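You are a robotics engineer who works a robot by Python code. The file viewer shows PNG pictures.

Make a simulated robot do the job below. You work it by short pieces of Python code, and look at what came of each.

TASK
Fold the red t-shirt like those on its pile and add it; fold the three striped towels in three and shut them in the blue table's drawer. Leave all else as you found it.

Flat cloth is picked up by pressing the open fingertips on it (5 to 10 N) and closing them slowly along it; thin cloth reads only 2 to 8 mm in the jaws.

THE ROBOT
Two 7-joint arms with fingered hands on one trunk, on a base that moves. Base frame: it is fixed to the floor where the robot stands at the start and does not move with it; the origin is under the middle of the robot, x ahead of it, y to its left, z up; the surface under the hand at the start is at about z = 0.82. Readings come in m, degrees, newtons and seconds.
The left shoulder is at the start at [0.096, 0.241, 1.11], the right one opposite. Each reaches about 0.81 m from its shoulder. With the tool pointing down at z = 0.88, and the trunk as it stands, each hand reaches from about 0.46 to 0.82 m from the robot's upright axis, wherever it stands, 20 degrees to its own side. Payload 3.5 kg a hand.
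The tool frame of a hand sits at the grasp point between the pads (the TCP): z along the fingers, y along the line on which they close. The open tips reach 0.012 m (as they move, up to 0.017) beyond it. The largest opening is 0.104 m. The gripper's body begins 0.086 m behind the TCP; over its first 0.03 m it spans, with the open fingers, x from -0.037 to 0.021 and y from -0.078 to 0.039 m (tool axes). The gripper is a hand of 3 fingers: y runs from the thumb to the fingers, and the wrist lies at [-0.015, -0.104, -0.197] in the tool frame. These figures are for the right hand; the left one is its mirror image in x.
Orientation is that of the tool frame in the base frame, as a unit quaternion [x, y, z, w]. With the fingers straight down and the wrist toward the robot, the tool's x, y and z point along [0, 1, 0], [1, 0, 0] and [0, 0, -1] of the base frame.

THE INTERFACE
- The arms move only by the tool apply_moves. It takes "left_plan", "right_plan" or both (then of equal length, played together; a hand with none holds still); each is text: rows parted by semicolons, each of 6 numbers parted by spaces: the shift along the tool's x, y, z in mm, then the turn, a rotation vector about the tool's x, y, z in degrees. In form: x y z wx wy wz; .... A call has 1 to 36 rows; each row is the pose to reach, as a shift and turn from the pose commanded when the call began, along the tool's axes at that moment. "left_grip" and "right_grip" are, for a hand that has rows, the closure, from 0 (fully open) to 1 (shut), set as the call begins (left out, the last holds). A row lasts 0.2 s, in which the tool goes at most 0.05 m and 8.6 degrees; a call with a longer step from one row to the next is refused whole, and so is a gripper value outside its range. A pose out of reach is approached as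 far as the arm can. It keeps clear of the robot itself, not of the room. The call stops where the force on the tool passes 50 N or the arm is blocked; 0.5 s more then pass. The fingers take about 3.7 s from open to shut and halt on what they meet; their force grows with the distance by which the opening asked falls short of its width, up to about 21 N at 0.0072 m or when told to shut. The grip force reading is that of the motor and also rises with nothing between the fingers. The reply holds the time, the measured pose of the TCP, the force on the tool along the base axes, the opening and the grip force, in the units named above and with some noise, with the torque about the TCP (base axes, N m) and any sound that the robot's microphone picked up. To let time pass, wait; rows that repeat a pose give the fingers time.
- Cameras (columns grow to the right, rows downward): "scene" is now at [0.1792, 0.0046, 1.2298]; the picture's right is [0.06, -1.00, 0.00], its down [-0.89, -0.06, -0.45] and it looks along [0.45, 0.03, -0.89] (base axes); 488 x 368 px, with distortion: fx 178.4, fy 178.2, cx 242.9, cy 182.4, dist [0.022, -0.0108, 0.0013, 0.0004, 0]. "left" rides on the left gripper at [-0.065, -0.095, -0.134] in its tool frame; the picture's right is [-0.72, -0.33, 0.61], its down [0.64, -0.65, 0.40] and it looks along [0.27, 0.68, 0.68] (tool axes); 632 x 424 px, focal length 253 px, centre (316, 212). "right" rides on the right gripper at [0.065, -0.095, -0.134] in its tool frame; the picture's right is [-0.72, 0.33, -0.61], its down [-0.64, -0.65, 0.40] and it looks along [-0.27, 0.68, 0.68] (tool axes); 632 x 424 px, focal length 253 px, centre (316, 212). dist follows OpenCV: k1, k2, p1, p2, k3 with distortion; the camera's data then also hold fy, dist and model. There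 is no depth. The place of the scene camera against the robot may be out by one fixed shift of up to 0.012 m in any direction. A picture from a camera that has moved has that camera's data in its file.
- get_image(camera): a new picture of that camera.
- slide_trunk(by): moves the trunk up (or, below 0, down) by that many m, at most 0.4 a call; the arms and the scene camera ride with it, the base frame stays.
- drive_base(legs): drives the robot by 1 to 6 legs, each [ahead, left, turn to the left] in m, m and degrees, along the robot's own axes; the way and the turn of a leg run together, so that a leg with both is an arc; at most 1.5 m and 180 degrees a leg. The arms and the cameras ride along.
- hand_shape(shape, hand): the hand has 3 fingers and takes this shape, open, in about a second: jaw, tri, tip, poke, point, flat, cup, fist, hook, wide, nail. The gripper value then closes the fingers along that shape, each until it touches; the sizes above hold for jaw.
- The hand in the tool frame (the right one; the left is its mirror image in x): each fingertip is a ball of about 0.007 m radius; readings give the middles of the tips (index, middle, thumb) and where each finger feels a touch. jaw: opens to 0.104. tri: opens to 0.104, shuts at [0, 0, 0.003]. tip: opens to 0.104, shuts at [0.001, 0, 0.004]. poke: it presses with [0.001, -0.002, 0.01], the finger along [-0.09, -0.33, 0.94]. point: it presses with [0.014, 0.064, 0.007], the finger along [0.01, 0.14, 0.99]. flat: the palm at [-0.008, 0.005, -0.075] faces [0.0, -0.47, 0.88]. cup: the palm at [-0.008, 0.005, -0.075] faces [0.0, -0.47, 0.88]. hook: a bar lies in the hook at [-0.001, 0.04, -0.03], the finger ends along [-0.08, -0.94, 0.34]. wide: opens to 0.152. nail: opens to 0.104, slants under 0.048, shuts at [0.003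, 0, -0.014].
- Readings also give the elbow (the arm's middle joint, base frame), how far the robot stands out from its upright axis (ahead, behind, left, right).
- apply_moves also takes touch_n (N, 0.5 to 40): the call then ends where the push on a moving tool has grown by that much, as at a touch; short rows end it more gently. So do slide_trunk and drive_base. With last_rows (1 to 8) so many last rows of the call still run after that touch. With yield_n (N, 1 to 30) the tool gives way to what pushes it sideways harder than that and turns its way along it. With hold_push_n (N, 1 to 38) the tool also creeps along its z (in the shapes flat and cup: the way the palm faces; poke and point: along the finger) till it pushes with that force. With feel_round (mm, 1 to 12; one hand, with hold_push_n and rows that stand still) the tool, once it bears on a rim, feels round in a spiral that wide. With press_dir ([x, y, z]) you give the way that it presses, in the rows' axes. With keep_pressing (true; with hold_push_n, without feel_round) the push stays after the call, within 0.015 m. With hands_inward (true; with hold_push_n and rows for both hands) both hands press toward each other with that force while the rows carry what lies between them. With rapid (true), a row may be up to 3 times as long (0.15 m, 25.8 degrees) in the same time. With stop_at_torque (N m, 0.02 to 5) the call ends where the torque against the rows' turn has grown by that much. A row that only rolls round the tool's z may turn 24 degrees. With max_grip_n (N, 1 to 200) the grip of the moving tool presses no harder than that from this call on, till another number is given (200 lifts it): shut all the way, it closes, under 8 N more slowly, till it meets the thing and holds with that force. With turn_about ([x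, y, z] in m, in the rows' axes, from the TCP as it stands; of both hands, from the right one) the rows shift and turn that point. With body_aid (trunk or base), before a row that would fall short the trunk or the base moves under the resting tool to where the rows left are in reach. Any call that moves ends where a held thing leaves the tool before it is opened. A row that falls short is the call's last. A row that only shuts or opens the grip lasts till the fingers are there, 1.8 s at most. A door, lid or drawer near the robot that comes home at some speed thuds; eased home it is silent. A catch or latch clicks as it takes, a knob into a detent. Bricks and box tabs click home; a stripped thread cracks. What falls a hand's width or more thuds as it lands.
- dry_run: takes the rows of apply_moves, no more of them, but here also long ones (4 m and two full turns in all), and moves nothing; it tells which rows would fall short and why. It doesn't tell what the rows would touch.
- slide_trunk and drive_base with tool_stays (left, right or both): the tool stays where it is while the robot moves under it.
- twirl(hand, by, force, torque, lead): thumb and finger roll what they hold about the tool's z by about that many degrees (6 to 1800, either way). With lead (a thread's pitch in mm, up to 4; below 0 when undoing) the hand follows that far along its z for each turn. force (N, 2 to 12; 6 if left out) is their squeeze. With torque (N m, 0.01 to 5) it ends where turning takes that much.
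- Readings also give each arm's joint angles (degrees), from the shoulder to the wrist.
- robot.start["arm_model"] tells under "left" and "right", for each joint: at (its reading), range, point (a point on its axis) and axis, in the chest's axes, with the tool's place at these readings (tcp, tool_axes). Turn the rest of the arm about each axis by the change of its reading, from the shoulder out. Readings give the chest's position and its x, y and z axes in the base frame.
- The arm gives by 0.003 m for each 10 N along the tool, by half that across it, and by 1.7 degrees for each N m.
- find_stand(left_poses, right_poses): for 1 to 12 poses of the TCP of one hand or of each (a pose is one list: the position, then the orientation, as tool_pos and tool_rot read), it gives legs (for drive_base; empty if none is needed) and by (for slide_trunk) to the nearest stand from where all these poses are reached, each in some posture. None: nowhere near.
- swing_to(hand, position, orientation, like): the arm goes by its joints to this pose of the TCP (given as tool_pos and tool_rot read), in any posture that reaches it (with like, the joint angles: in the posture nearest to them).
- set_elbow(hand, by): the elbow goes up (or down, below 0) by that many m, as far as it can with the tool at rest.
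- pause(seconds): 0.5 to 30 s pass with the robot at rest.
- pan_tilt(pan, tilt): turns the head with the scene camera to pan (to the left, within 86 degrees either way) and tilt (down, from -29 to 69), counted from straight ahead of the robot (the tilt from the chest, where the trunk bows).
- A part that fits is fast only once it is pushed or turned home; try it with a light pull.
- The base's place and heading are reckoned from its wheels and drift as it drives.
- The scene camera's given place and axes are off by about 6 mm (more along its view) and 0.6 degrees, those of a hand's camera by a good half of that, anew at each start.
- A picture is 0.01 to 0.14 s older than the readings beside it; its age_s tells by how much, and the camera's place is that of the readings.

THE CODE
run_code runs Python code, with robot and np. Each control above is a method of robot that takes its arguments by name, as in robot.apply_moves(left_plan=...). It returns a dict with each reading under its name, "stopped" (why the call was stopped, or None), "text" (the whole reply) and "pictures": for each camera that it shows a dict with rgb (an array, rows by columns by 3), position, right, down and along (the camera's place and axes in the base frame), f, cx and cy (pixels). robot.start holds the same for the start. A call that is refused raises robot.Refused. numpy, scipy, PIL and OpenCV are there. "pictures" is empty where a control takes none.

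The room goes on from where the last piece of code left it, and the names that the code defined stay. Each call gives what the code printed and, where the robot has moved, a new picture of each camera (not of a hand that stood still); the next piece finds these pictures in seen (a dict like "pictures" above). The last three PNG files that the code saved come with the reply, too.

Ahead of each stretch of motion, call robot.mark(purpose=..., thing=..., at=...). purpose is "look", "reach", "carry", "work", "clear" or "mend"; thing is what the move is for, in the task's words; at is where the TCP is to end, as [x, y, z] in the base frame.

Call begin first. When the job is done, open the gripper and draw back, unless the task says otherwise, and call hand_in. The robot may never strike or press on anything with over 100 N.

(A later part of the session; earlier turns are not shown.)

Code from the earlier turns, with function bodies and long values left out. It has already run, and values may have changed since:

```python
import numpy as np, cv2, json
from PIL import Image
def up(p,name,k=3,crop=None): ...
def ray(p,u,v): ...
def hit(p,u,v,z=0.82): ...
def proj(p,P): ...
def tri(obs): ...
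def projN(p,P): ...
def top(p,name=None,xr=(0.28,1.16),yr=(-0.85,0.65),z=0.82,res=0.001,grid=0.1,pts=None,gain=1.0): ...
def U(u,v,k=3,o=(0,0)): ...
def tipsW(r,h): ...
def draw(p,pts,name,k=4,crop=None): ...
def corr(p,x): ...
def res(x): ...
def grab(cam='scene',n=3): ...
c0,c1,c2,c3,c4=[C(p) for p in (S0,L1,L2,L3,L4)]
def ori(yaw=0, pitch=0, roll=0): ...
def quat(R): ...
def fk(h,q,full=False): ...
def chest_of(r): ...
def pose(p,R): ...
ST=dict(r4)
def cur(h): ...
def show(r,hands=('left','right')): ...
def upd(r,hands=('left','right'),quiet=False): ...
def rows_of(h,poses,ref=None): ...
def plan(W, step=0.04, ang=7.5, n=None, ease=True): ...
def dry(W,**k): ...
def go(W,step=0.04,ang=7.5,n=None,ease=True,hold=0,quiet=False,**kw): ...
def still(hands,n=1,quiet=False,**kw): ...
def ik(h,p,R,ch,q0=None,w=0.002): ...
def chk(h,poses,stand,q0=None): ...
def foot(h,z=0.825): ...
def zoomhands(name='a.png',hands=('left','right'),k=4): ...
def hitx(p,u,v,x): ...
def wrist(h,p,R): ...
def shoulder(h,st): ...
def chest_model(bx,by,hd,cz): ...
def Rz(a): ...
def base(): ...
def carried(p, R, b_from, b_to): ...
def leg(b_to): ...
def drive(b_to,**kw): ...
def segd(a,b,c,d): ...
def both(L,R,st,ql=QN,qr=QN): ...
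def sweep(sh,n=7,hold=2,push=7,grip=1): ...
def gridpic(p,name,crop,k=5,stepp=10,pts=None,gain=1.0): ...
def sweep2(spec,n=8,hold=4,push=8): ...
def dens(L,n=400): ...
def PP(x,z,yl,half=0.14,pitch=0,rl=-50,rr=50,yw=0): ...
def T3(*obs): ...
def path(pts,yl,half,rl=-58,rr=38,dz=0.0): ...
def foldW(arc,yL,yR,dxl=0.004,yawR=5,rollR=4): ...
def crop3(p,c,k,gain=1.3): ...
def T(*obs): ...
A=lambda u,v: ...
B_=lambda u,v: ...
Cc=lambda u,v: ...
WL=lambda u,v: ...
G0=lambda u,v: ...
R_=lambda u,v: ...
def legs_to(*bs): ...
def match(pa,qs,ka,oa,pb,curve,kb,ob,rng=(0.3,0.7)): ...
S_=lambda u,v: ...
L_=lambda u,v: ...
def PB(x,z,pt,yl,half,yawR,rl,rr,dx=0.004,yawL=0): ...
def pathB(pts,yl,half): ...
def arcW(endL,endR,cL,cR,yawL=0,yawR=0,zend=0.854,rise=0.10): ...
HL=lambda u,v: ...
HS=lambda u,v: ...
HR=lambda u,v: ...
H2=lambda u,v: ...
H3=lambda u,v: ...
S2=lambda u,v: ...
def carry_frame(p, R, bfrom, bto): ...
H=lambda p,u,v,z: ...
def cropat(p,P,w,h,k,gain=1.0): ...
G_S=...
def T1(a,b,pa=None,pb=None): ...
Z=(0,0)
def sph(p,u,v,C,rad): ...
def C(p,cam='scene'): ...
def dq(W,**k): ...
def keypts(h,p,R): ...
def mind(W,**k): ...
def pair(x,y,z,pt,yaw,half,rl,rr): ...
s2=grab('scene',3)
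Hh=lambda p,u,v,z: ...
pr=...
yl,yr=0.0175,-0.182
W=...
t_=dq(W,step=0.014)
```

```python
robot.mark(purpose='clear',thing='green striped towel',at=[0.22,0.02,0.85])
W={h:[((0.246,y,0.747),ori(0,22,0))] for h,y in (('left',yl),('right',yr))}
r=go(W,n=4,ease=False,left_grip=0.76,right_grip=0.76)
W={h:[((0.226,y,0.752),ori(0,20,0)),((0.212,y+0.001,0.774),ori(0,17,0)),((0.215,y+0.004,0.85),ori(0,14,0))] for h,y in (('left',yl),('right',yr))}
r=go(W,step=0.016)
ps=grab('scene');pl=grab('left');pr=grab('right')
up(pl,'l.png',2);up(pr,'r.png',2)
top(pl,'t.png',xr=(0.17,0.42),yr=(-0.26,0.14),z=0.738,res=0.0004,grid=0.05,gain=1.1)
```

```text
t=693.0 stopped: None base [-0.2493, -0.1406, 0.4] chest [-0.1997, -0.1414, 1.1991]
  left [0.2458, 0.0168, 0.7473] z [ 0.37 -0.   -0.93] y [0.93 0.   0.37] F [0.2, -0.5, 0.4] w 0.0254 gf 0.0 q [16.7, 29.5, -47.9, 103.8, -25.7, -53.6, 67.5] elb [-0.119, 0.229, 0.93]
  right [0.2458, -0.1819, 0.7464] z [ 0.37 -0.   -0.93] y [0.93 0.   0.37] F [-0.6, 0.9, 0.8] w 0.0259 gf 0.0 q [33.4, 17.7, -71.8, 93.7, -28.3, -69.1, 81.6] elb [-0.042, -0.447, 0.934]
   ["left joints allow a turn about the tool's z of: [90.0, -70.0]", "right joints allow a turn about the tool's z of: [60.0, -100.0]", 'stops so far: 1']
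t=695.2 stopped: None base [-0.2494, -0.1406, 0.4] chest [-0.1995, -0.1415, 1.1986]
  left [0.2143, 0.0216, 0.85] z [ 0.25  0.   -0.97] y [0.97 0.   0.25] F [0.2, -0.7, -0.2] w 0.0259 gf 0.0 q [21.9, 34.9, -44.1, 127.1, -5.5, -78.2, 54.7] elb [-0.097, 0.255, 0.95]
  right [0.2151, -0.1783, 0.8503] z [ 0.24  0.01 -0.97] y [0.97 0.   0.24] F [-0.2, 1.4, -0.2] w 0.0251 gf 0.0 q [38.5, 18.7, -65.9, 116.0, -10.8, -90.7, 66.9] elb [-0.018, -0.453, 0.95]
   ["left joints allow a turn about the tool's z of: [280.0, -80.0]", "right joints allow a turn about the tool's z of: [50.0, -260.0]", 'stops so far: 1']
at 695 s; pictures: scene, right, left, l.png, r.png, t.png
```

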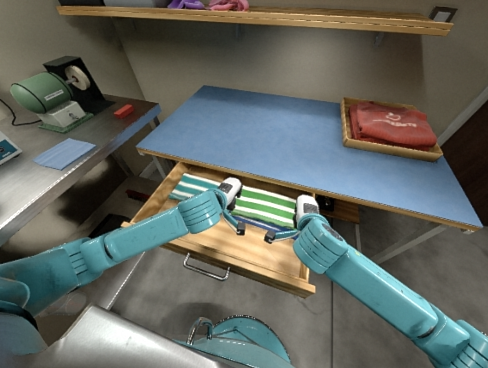

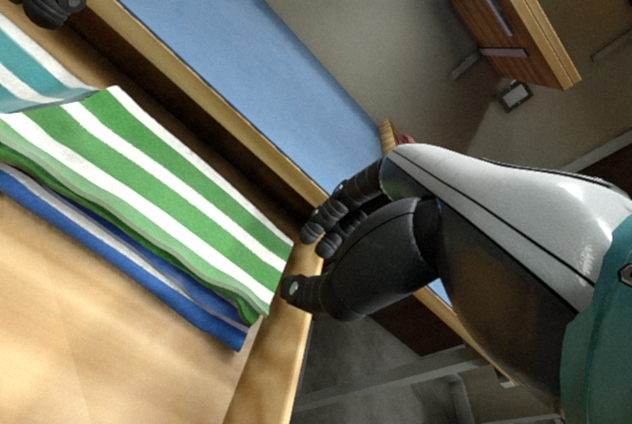

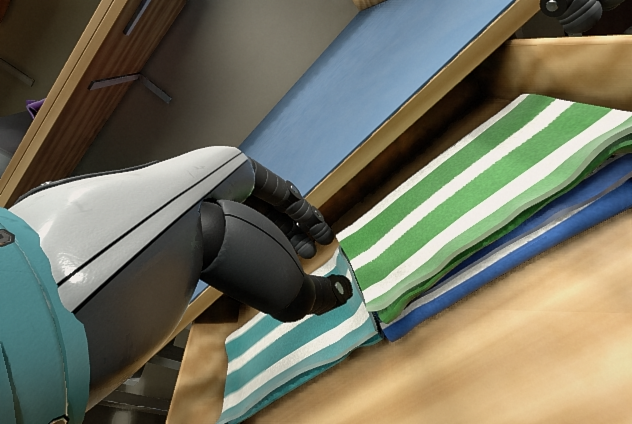

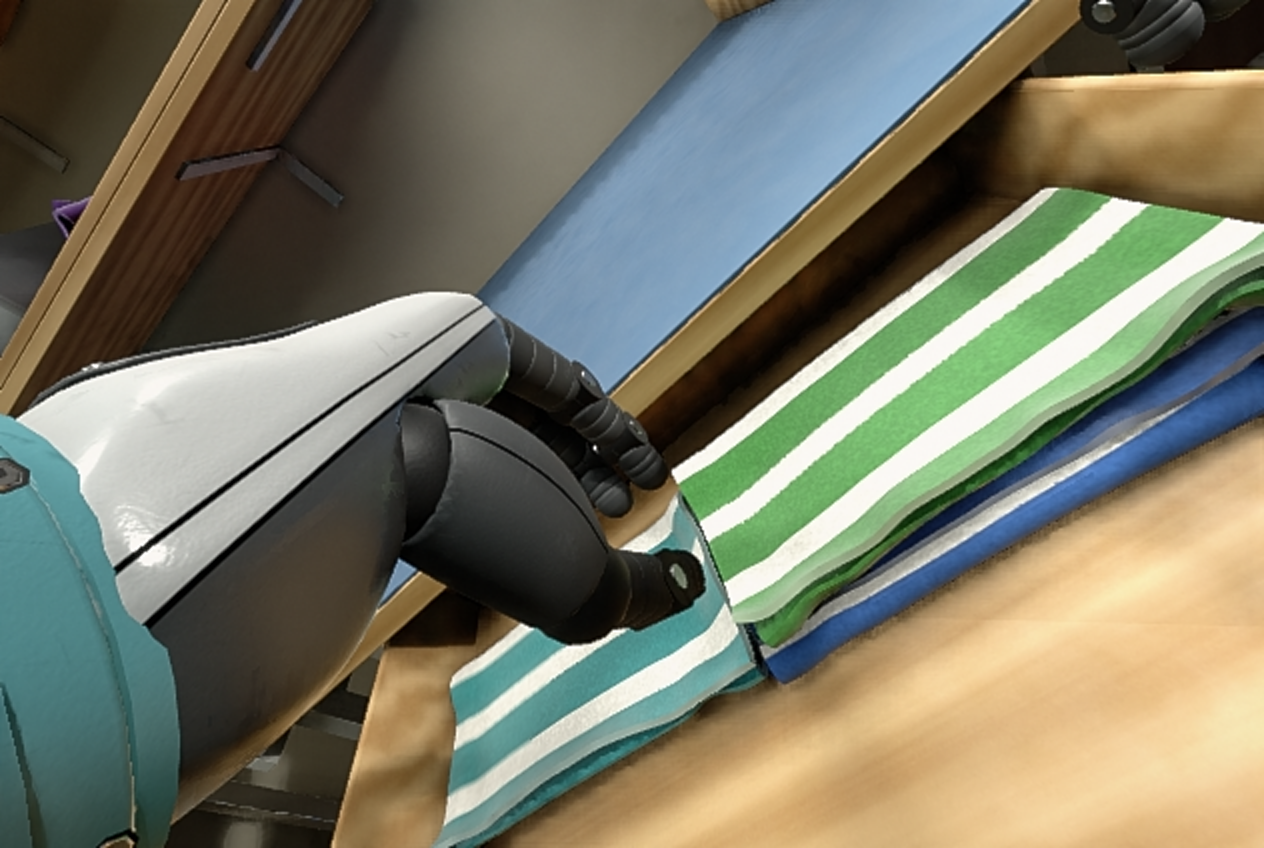

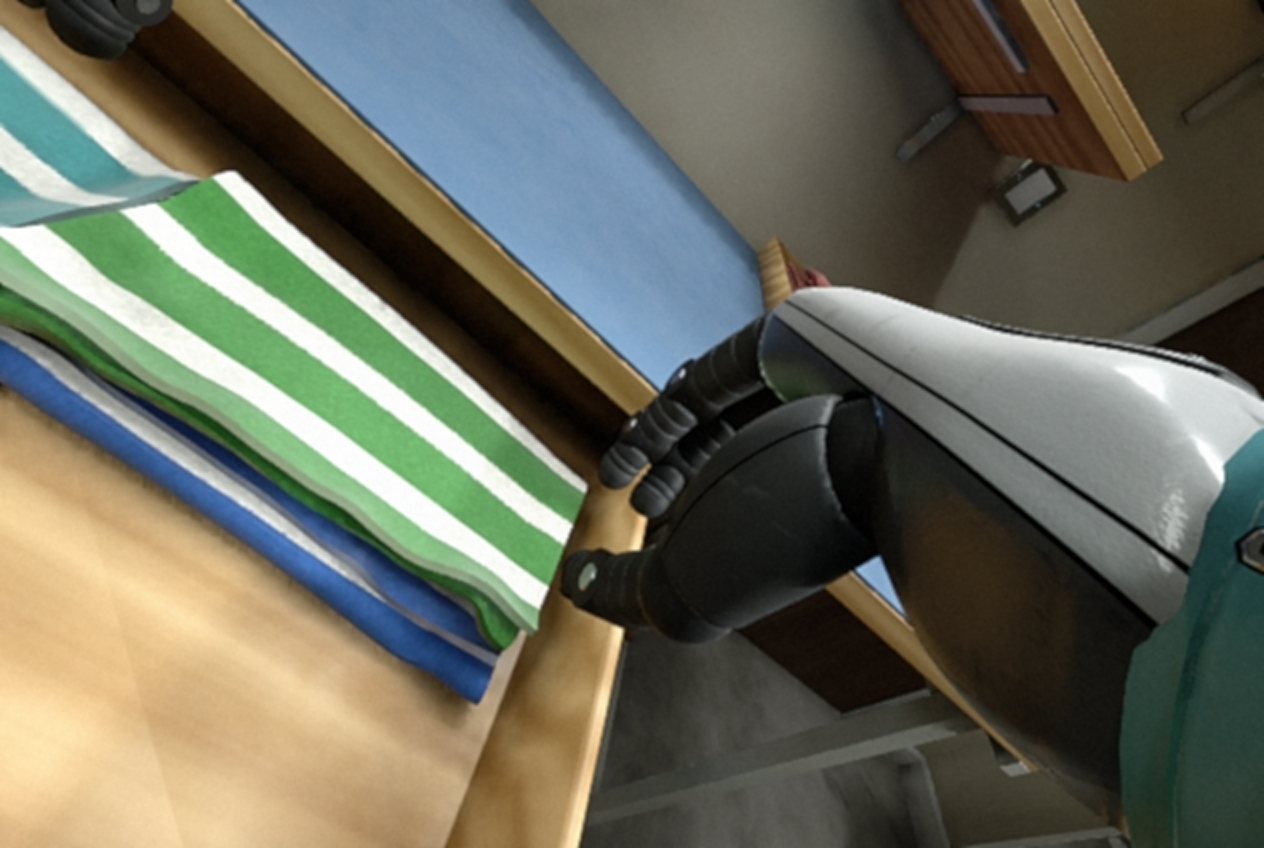

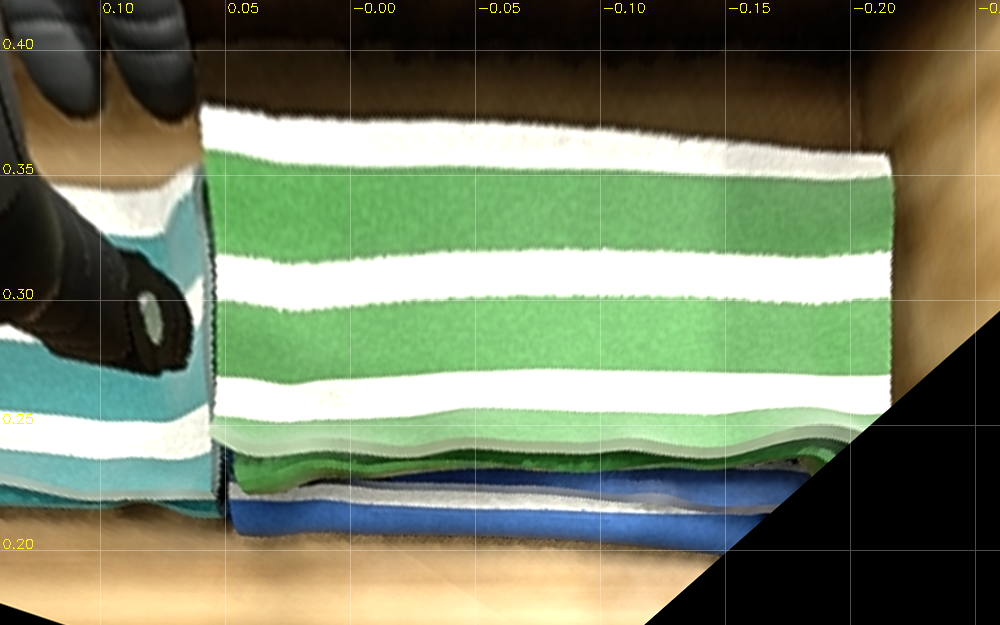

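```python
FIN_L,FIN_R=pl,pr
print('stack top',T((pl,1045,188,2,Z),(pr,586,484,2,Z)),T((pl,672,470,2,Z),(pr,236,172,2,Z)),'teal tip',T((pl,678,494,2,Z),(pr,200,181,2,Z)))
print('front top',[np.round(hit(ps,u,v,0.795),3) for u,v in [(315.5,293),(121,226)]])
Wl=[((0.17,0.095,0.834),ori(-2,31,0)),((0.07,0.158,0.829),ori(-3,43,0)),((0.021,0.165,0.813),ori(-3,45,0)),((0.014,0.165,0.765),ori(-3,45,0))]
xs=[0.023,0.032,0.044,0.062,0.086,0.114,0.144,0.174,0.204,0.234,0.262,0.288,0.308,0.322,0.331,0.336]
poses=[(np.array([x,0.165-0.01*(x/0.34),0.765-0.012*x/0.34]),ori(-3+3*x/0.34,45+13*x/0.34,0)) for x in xs]
t_=dq({'left':Wl+poses[5::5]+[((0.372,0.155,0.752),ori(0,58,0))]},step=0.035);print(t_)
if 'every row is in reach' in t_:
    robot.mark(purpose='reach',thing="blue table's drawer",at=[0.03,0.165,0.765])
    r=go({'left':Wl},step=0.035,left_grip=0.97)
    if not r['stopped']:
        robot.mark(purpose='work',thing="blue table's drawer (shut)",at=[0.365,0.155,0.753])
        r=upd(robot.apply_moves(left_plan=rows_of('left',poses)),['left'])
        print(tipsW(ST,'left'))
```

```text
stack top (array([ 0.348, -0.209,  0.745]), np.float64(0.2)) (array([0.354, 0.05 , 0.756]), np.float64(0.1)) teal tip (array([0.342, 0.057, 0.746]), np.float64(0.3))
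front top [array([ 0.047, -0.257,  0.795]), array([0.046, 0.353, 0.795])]
every row is in reach
t=697.7 stopped: None base [-0.2493, -0.1406, 0.4] chest [-0.1997, -0.1414, 1.1992]
  left [0.0139, 0.1648, 0.7647] z [ 0.71 -0.04 -0.71] y [ 0.71 -0.04  0.71] F [-0.1, -1.1, 2.0] w 0.0038 gf 0.0 q [-37.8, 54.8, -34.0, 110.6, -105.4, -59.2, 138.7] elb [-0.298, 0.336, 1.048]
   ["left joints allow a turn about the tool's z of: [110.0, -190.0]", 'stops so far: 1']
t=701.3 stopped: None base [-0.2494, -0.1405, 0.4] chest [-0.201, -0.1411, 1.1993]
  left [0.3314, 0.1577, 0.7537] z [ 0.85  0.01 -0.53] y [0.53 0.   0.85] F [-12.7, 2.9, 4.7] w 0.0043 gf 0.0 q [19.2, 30.3, -42.2, 64.5, -110.7, -42.2, 152.2] elb [-0.106, 0.235, 0.936]
   ['left_touch: [-, [0.0106, 0.0281, 0.0015], -]', "left joints allow a turn about the tool's z of: [140.0, -130.0]", 'stops so far: 1']
[[0.3394 0.1516 0.7581]
 [0.3397 0.17   0.7598]
 [0.3286 0.158  0.7443]]
at 701 s; pictures: scene, left
```

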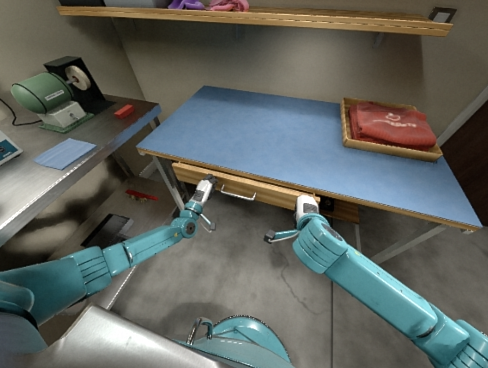

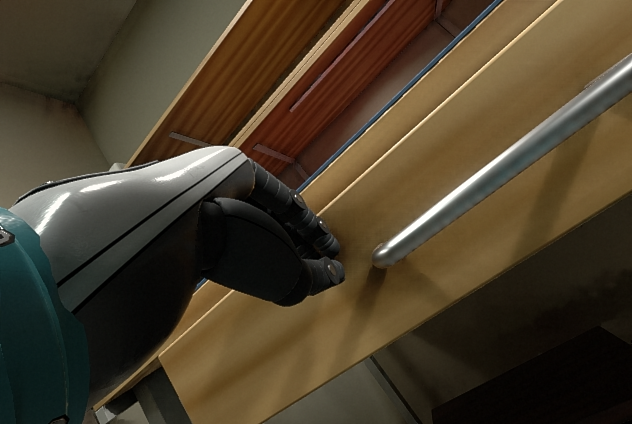

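```python
p0,Rr=cur('left')
ds=np.cumsum([0.004]*3+[0.003]*2+[0.002]*13)
r=upd(robot.apply_moves(left_plan=rows_of('left',[(p0+np.array([d_,0,0]),Rr) for d_ in ds]),touch_n=7),['left'])
print(tipsW(ST,'left'),r.get('heard'))
```

```text
t=704.7 stopped: stopped in row 15 (left hand): the force on the tool changed by as much as was asked; the commanded pose now lies on the row's line, as far along as the tool got base [-0.2493, -0.1405, 0.4] chest [-0.2002, -0.1413, 1.1992]
  left [0.3618, 0.1567, 0.7523] z [ 0.85  0.01 -0.53] y [0.53 0.   0.85] F [-9.2, 0.0, 2.6] w 0.0035 gf 0.0 q [25.7, 27.6, -45.2, 55.8, -112.8, -42.2, 157.0] elb [-0.076, 0.221, 0.94]
   ['left_touch: [[-0.0024, 0.0094, 0.0116], [0.0075, 0.0147, 0.0094], -]', "left joints allow a turn about the tool's z of: [140.0, -310.0]", 'stops so far: 1', "stopped in row 15 (left hand): the force on the tool changed by as much as was asked; the commanded pose now lies on the row's line, as far along as the tool got"]
[[0.37   0.1512 0.758 ]
 [0.3701 0.169  0.7584]
 [0.359  0.157  0.7429]] None
at 705 s; pictures: scene, left
```

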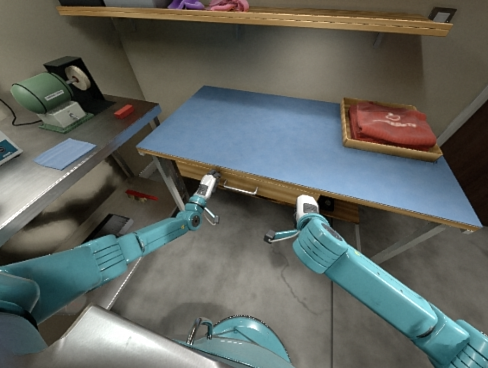

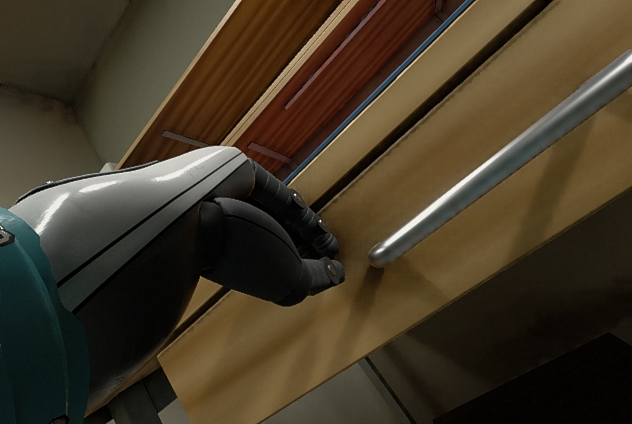

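```python
robot.mark(purpose='clear',thing="blue table's drawer",at=[0.22,0.14,0.85])
r=go({'left':[((0.335,0.157,0.762),ori(0,56,0))]},step=0.02)
W={'left':[((0.27,0.15,0.805),ori(0,42,0)),((0.215,0.13,0.87),ori(0,25,0))],'right':[((0.21,-0.20,0.86),None),((0.205,-0.24,0.875),ori(0,20,0))]}
t_=dq(W);print(t_)
if 'every row is in reach' in t_: r=go(W,left_grip=0.2,right_grip=0.2)
ps=grab('scene',4);pl=grab('left',3);pr=grab('right',3)
gridpic(ps,'s.png',(160,140,340,230),k=7,gain=1.2)
a=np.asarray(s2['rgb']);up(ps,'a.png',3);up(pl,'l.png',2)
print(np.round(hit(ps,240,189.7,0.7355),3))
```

```text
t=705.6 stopped: None base [-0.2493, -0.1406, 0.4] chest [-0.1996, -0.1415, 1.1992]
  left [0.3383, 0.1554, 0.7621] z [ 0.82 -0.   -0.57] y [ 0.57 -0.    0.82] F [-0.3, -1.4, 2.0] w 0.0043 gf 0.1 q [19.0, 31.9, -40.6, 69.0, -106.6, -37.0, 147.8] elb [-0.107, 0.243, 0.94]
   ["left joints allow a turn about the tool's z of: [130.0, -130.0]", 'stops so far: 1']
every row is in reach
t=707.2 stopped: None base [-0.2494, -0.1406, 0.4] chest [-0.1997, -0.1413, 1.1993]
  left [0.2146, 0.1307, 0.8698] z [ 0.43 -0.   -0.9 ] y [ 0.9  -0.    0.43] F [-0.1, -0.8, 0.5] w 0.0826 gf 0.0 q [8.9, 59.4, -34.5, 130.9, -10.5, -55.5, 70.6] elb [-0.154, 0.35, 1.03]
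  right [0.2055, -0.2399, 0.875] z [ 0.34  0.   -0.94] y [ 0.94 -0.    0.34] F [-1.3, 1.7, 0.2] w 0.0845 gf 0.1 q [34.7, 31.0, -63.8, 128.2, -14.5, -88.5, 67.7] elb [-0.044, -0.515, 0.96]
   ["left joints allow a turn about the tool's z of: [50.0, -110.0]", "right joints allow a turn about the tool's z of: [60.0, -310.0]", 'stops so far: 1']
[0.347 0.048 0.736]
at 707 s; pictures: scene, right, left, s.png, a.png, l.png
```

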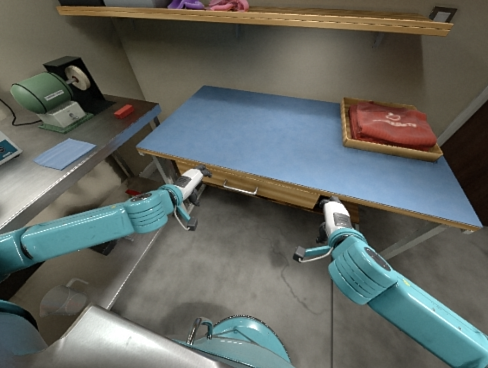

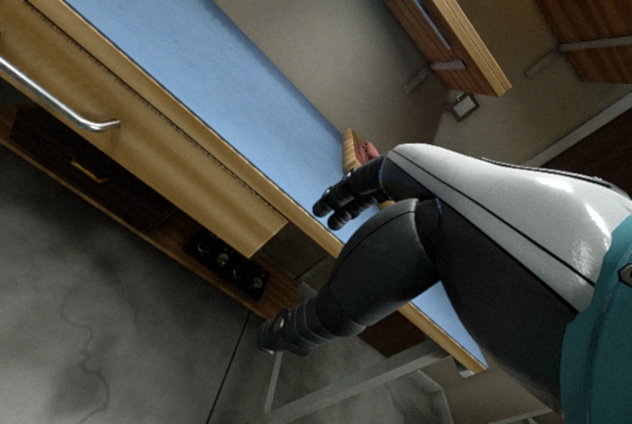

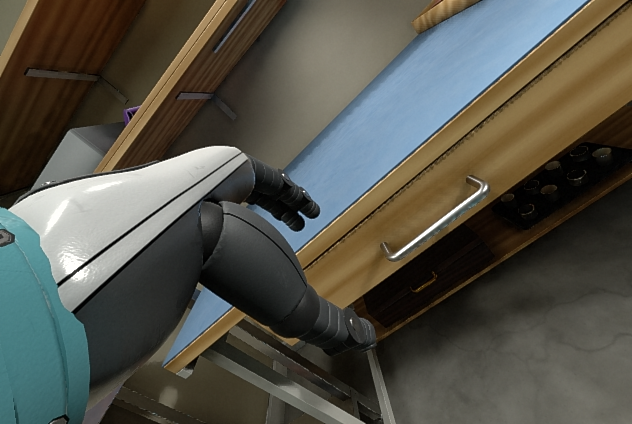

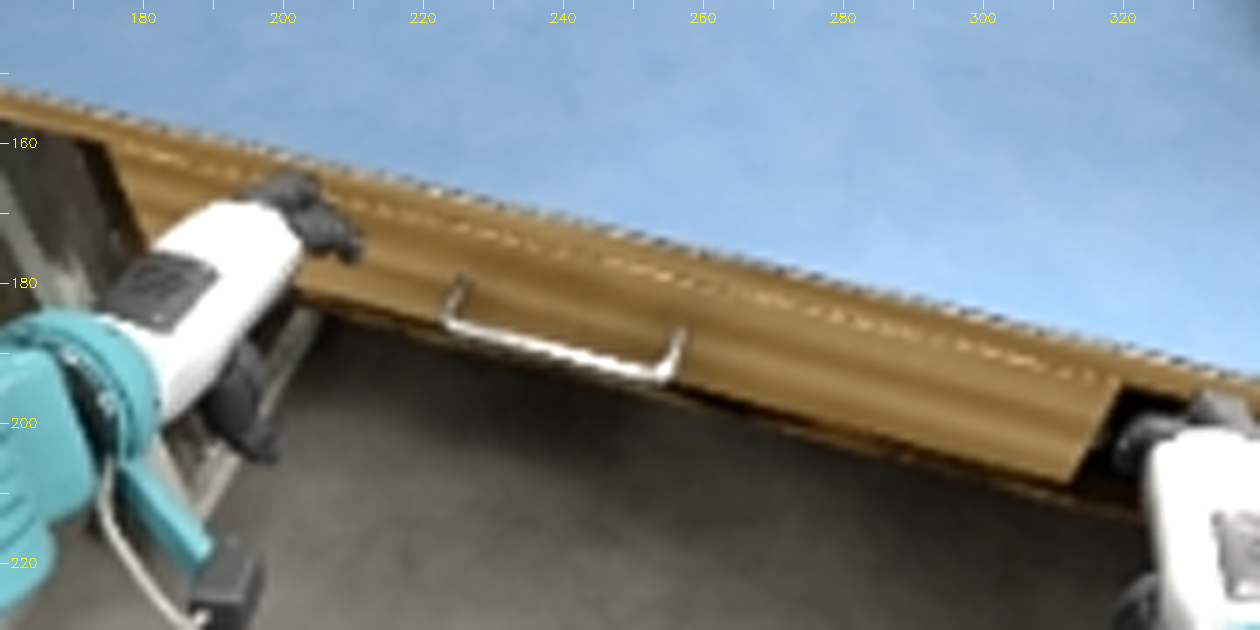

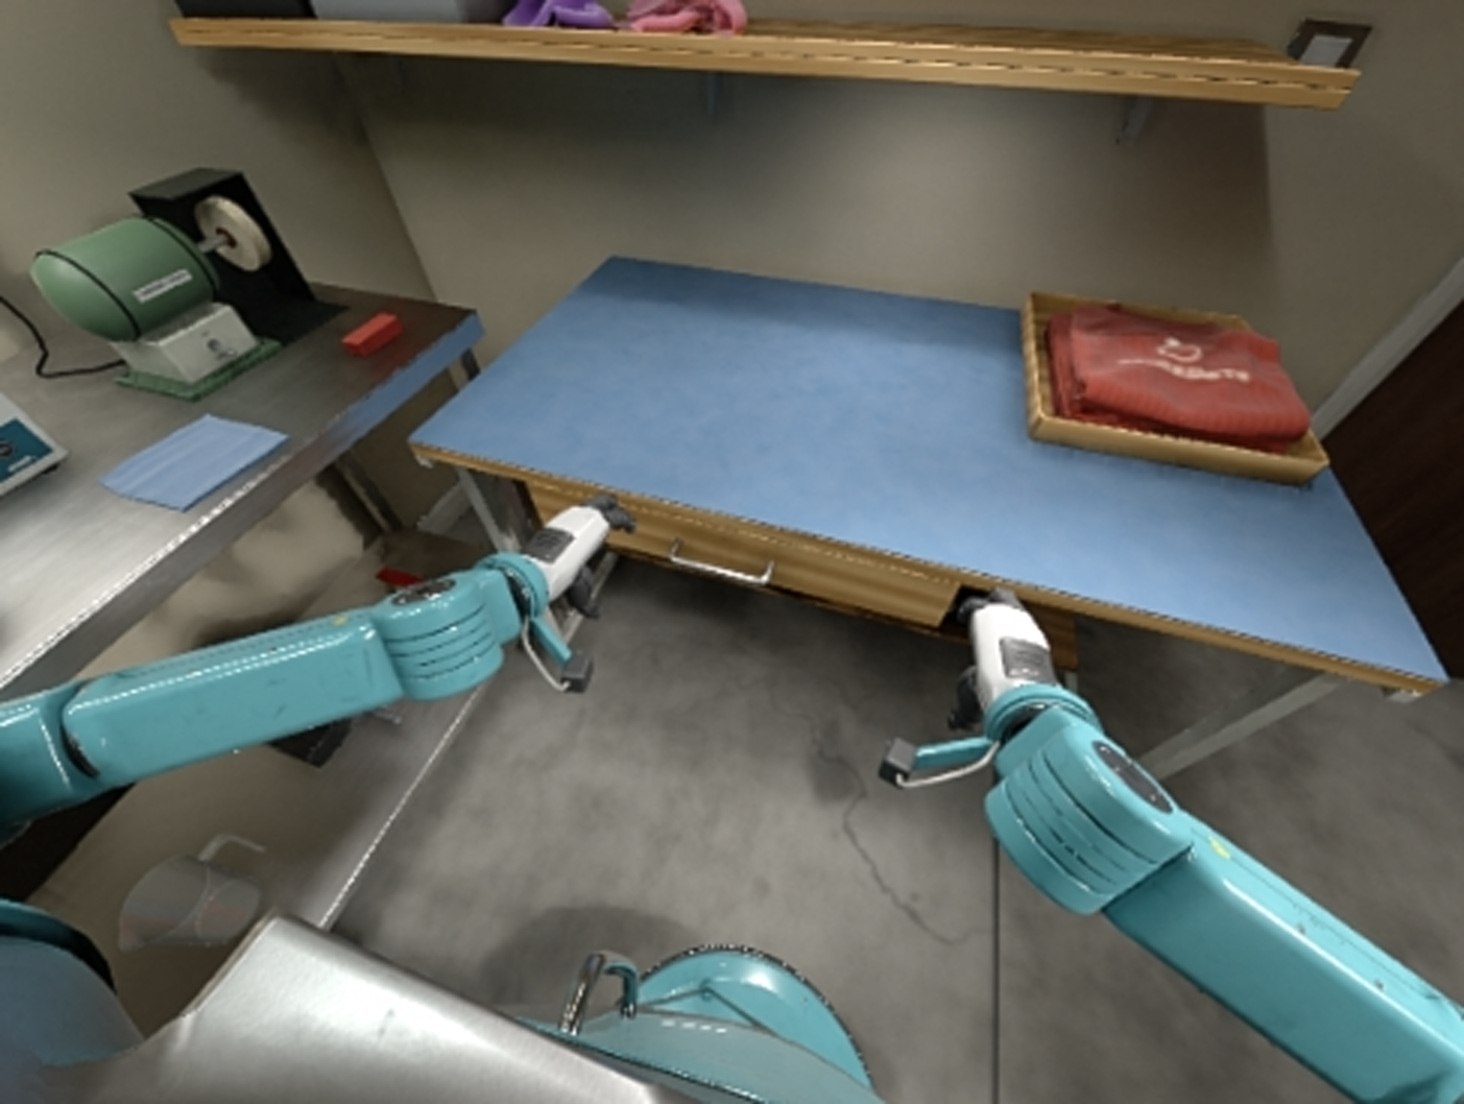

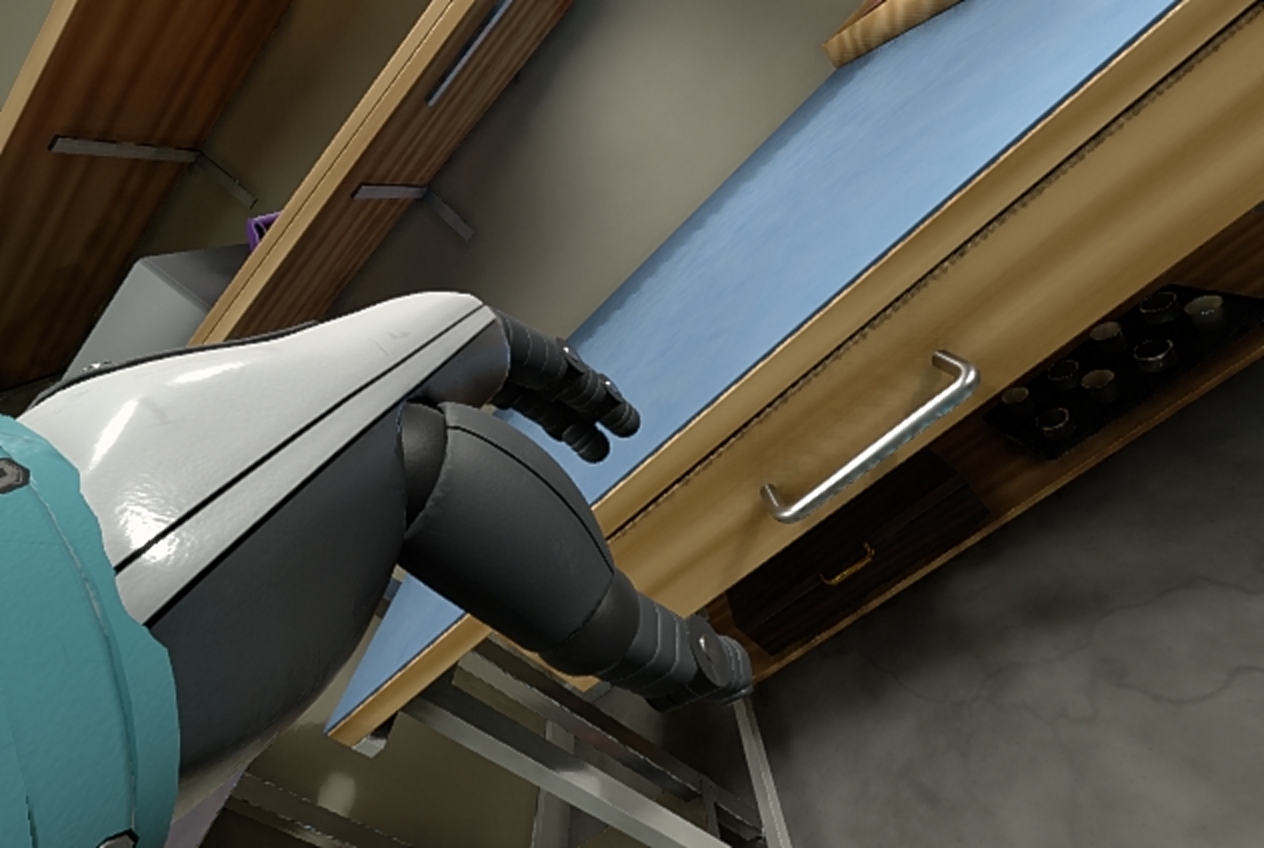

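```python
print('bar bend',T((pl,970,378,2,Z),(pr,100,128,1,Z),(ps,254.3,193,1,Z)),'post',T((pl,941,359,2,Z),(pr,118,123,1,Z),(ps,256.8,187,1,Z)))
a=top(c4,None,z=0.865,xr=(0.58,1.12),yr=(-0.76,-0.26),res=0.0008,grid=0);b=top(G_S,None,z=0.865,xr=(0.58,1.12),yr=(-0.76,-0.26),res=0.0008,grid=0);c_=top(ps,None,z=0.865,xr=(0.58,1.12),yr=(-0.76,-0.26),res=0.0008,grid=0)
Image.fromarray(np.hstack([a,b,c_])).save('t.png')
```

```text
bar bend (array([ 0.35 , -0.014,  0.736]), np.float64(2.7)) post (array([ 0.379, -0.015,  0.738]), np.float64(1.0))
at 707 s; pictures: t.png
```

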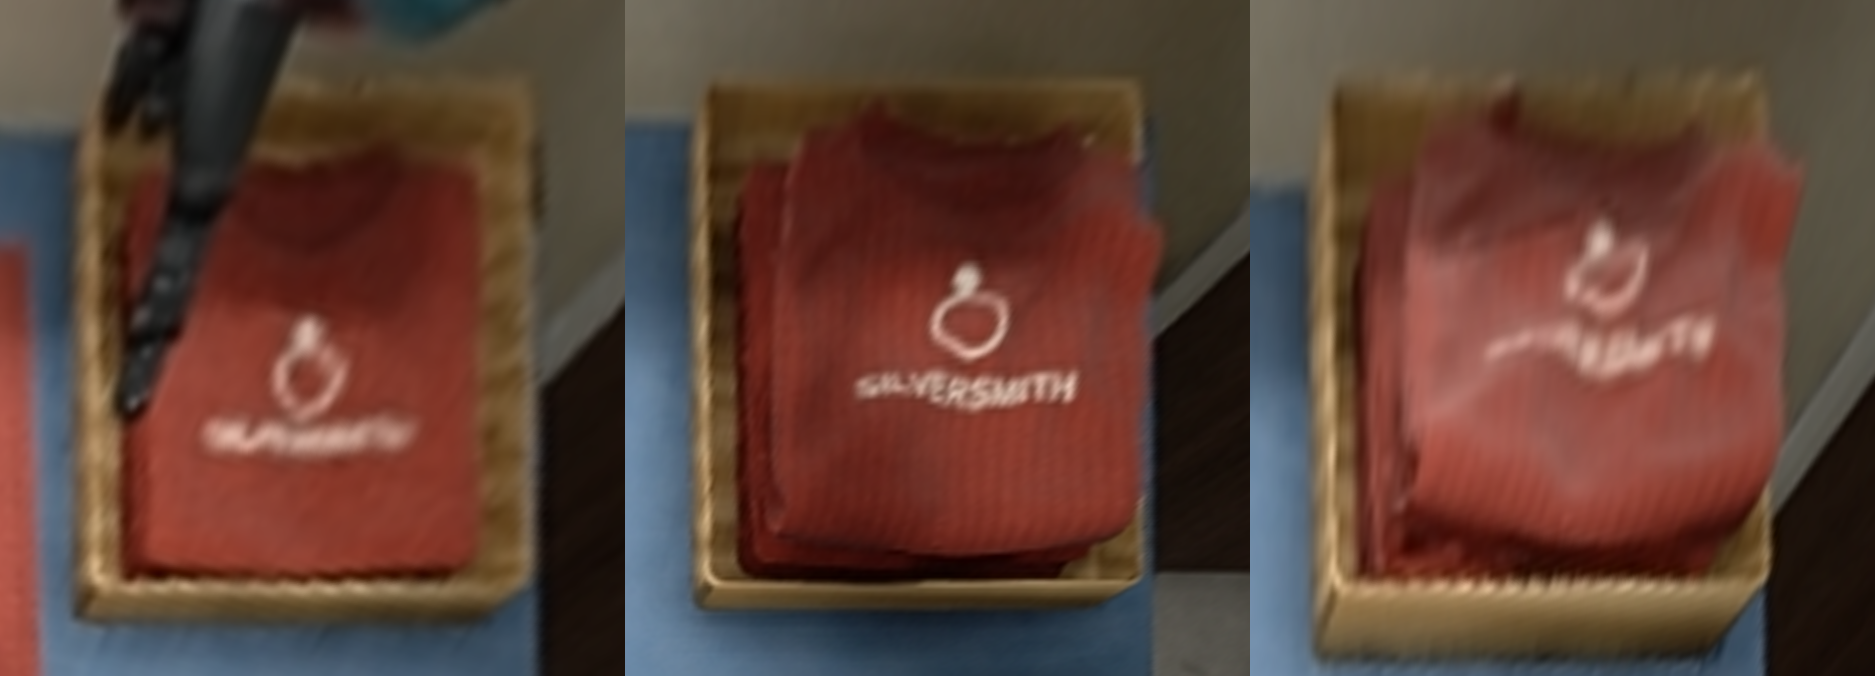

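Request:
hand_in()

```text
Handed in.
```

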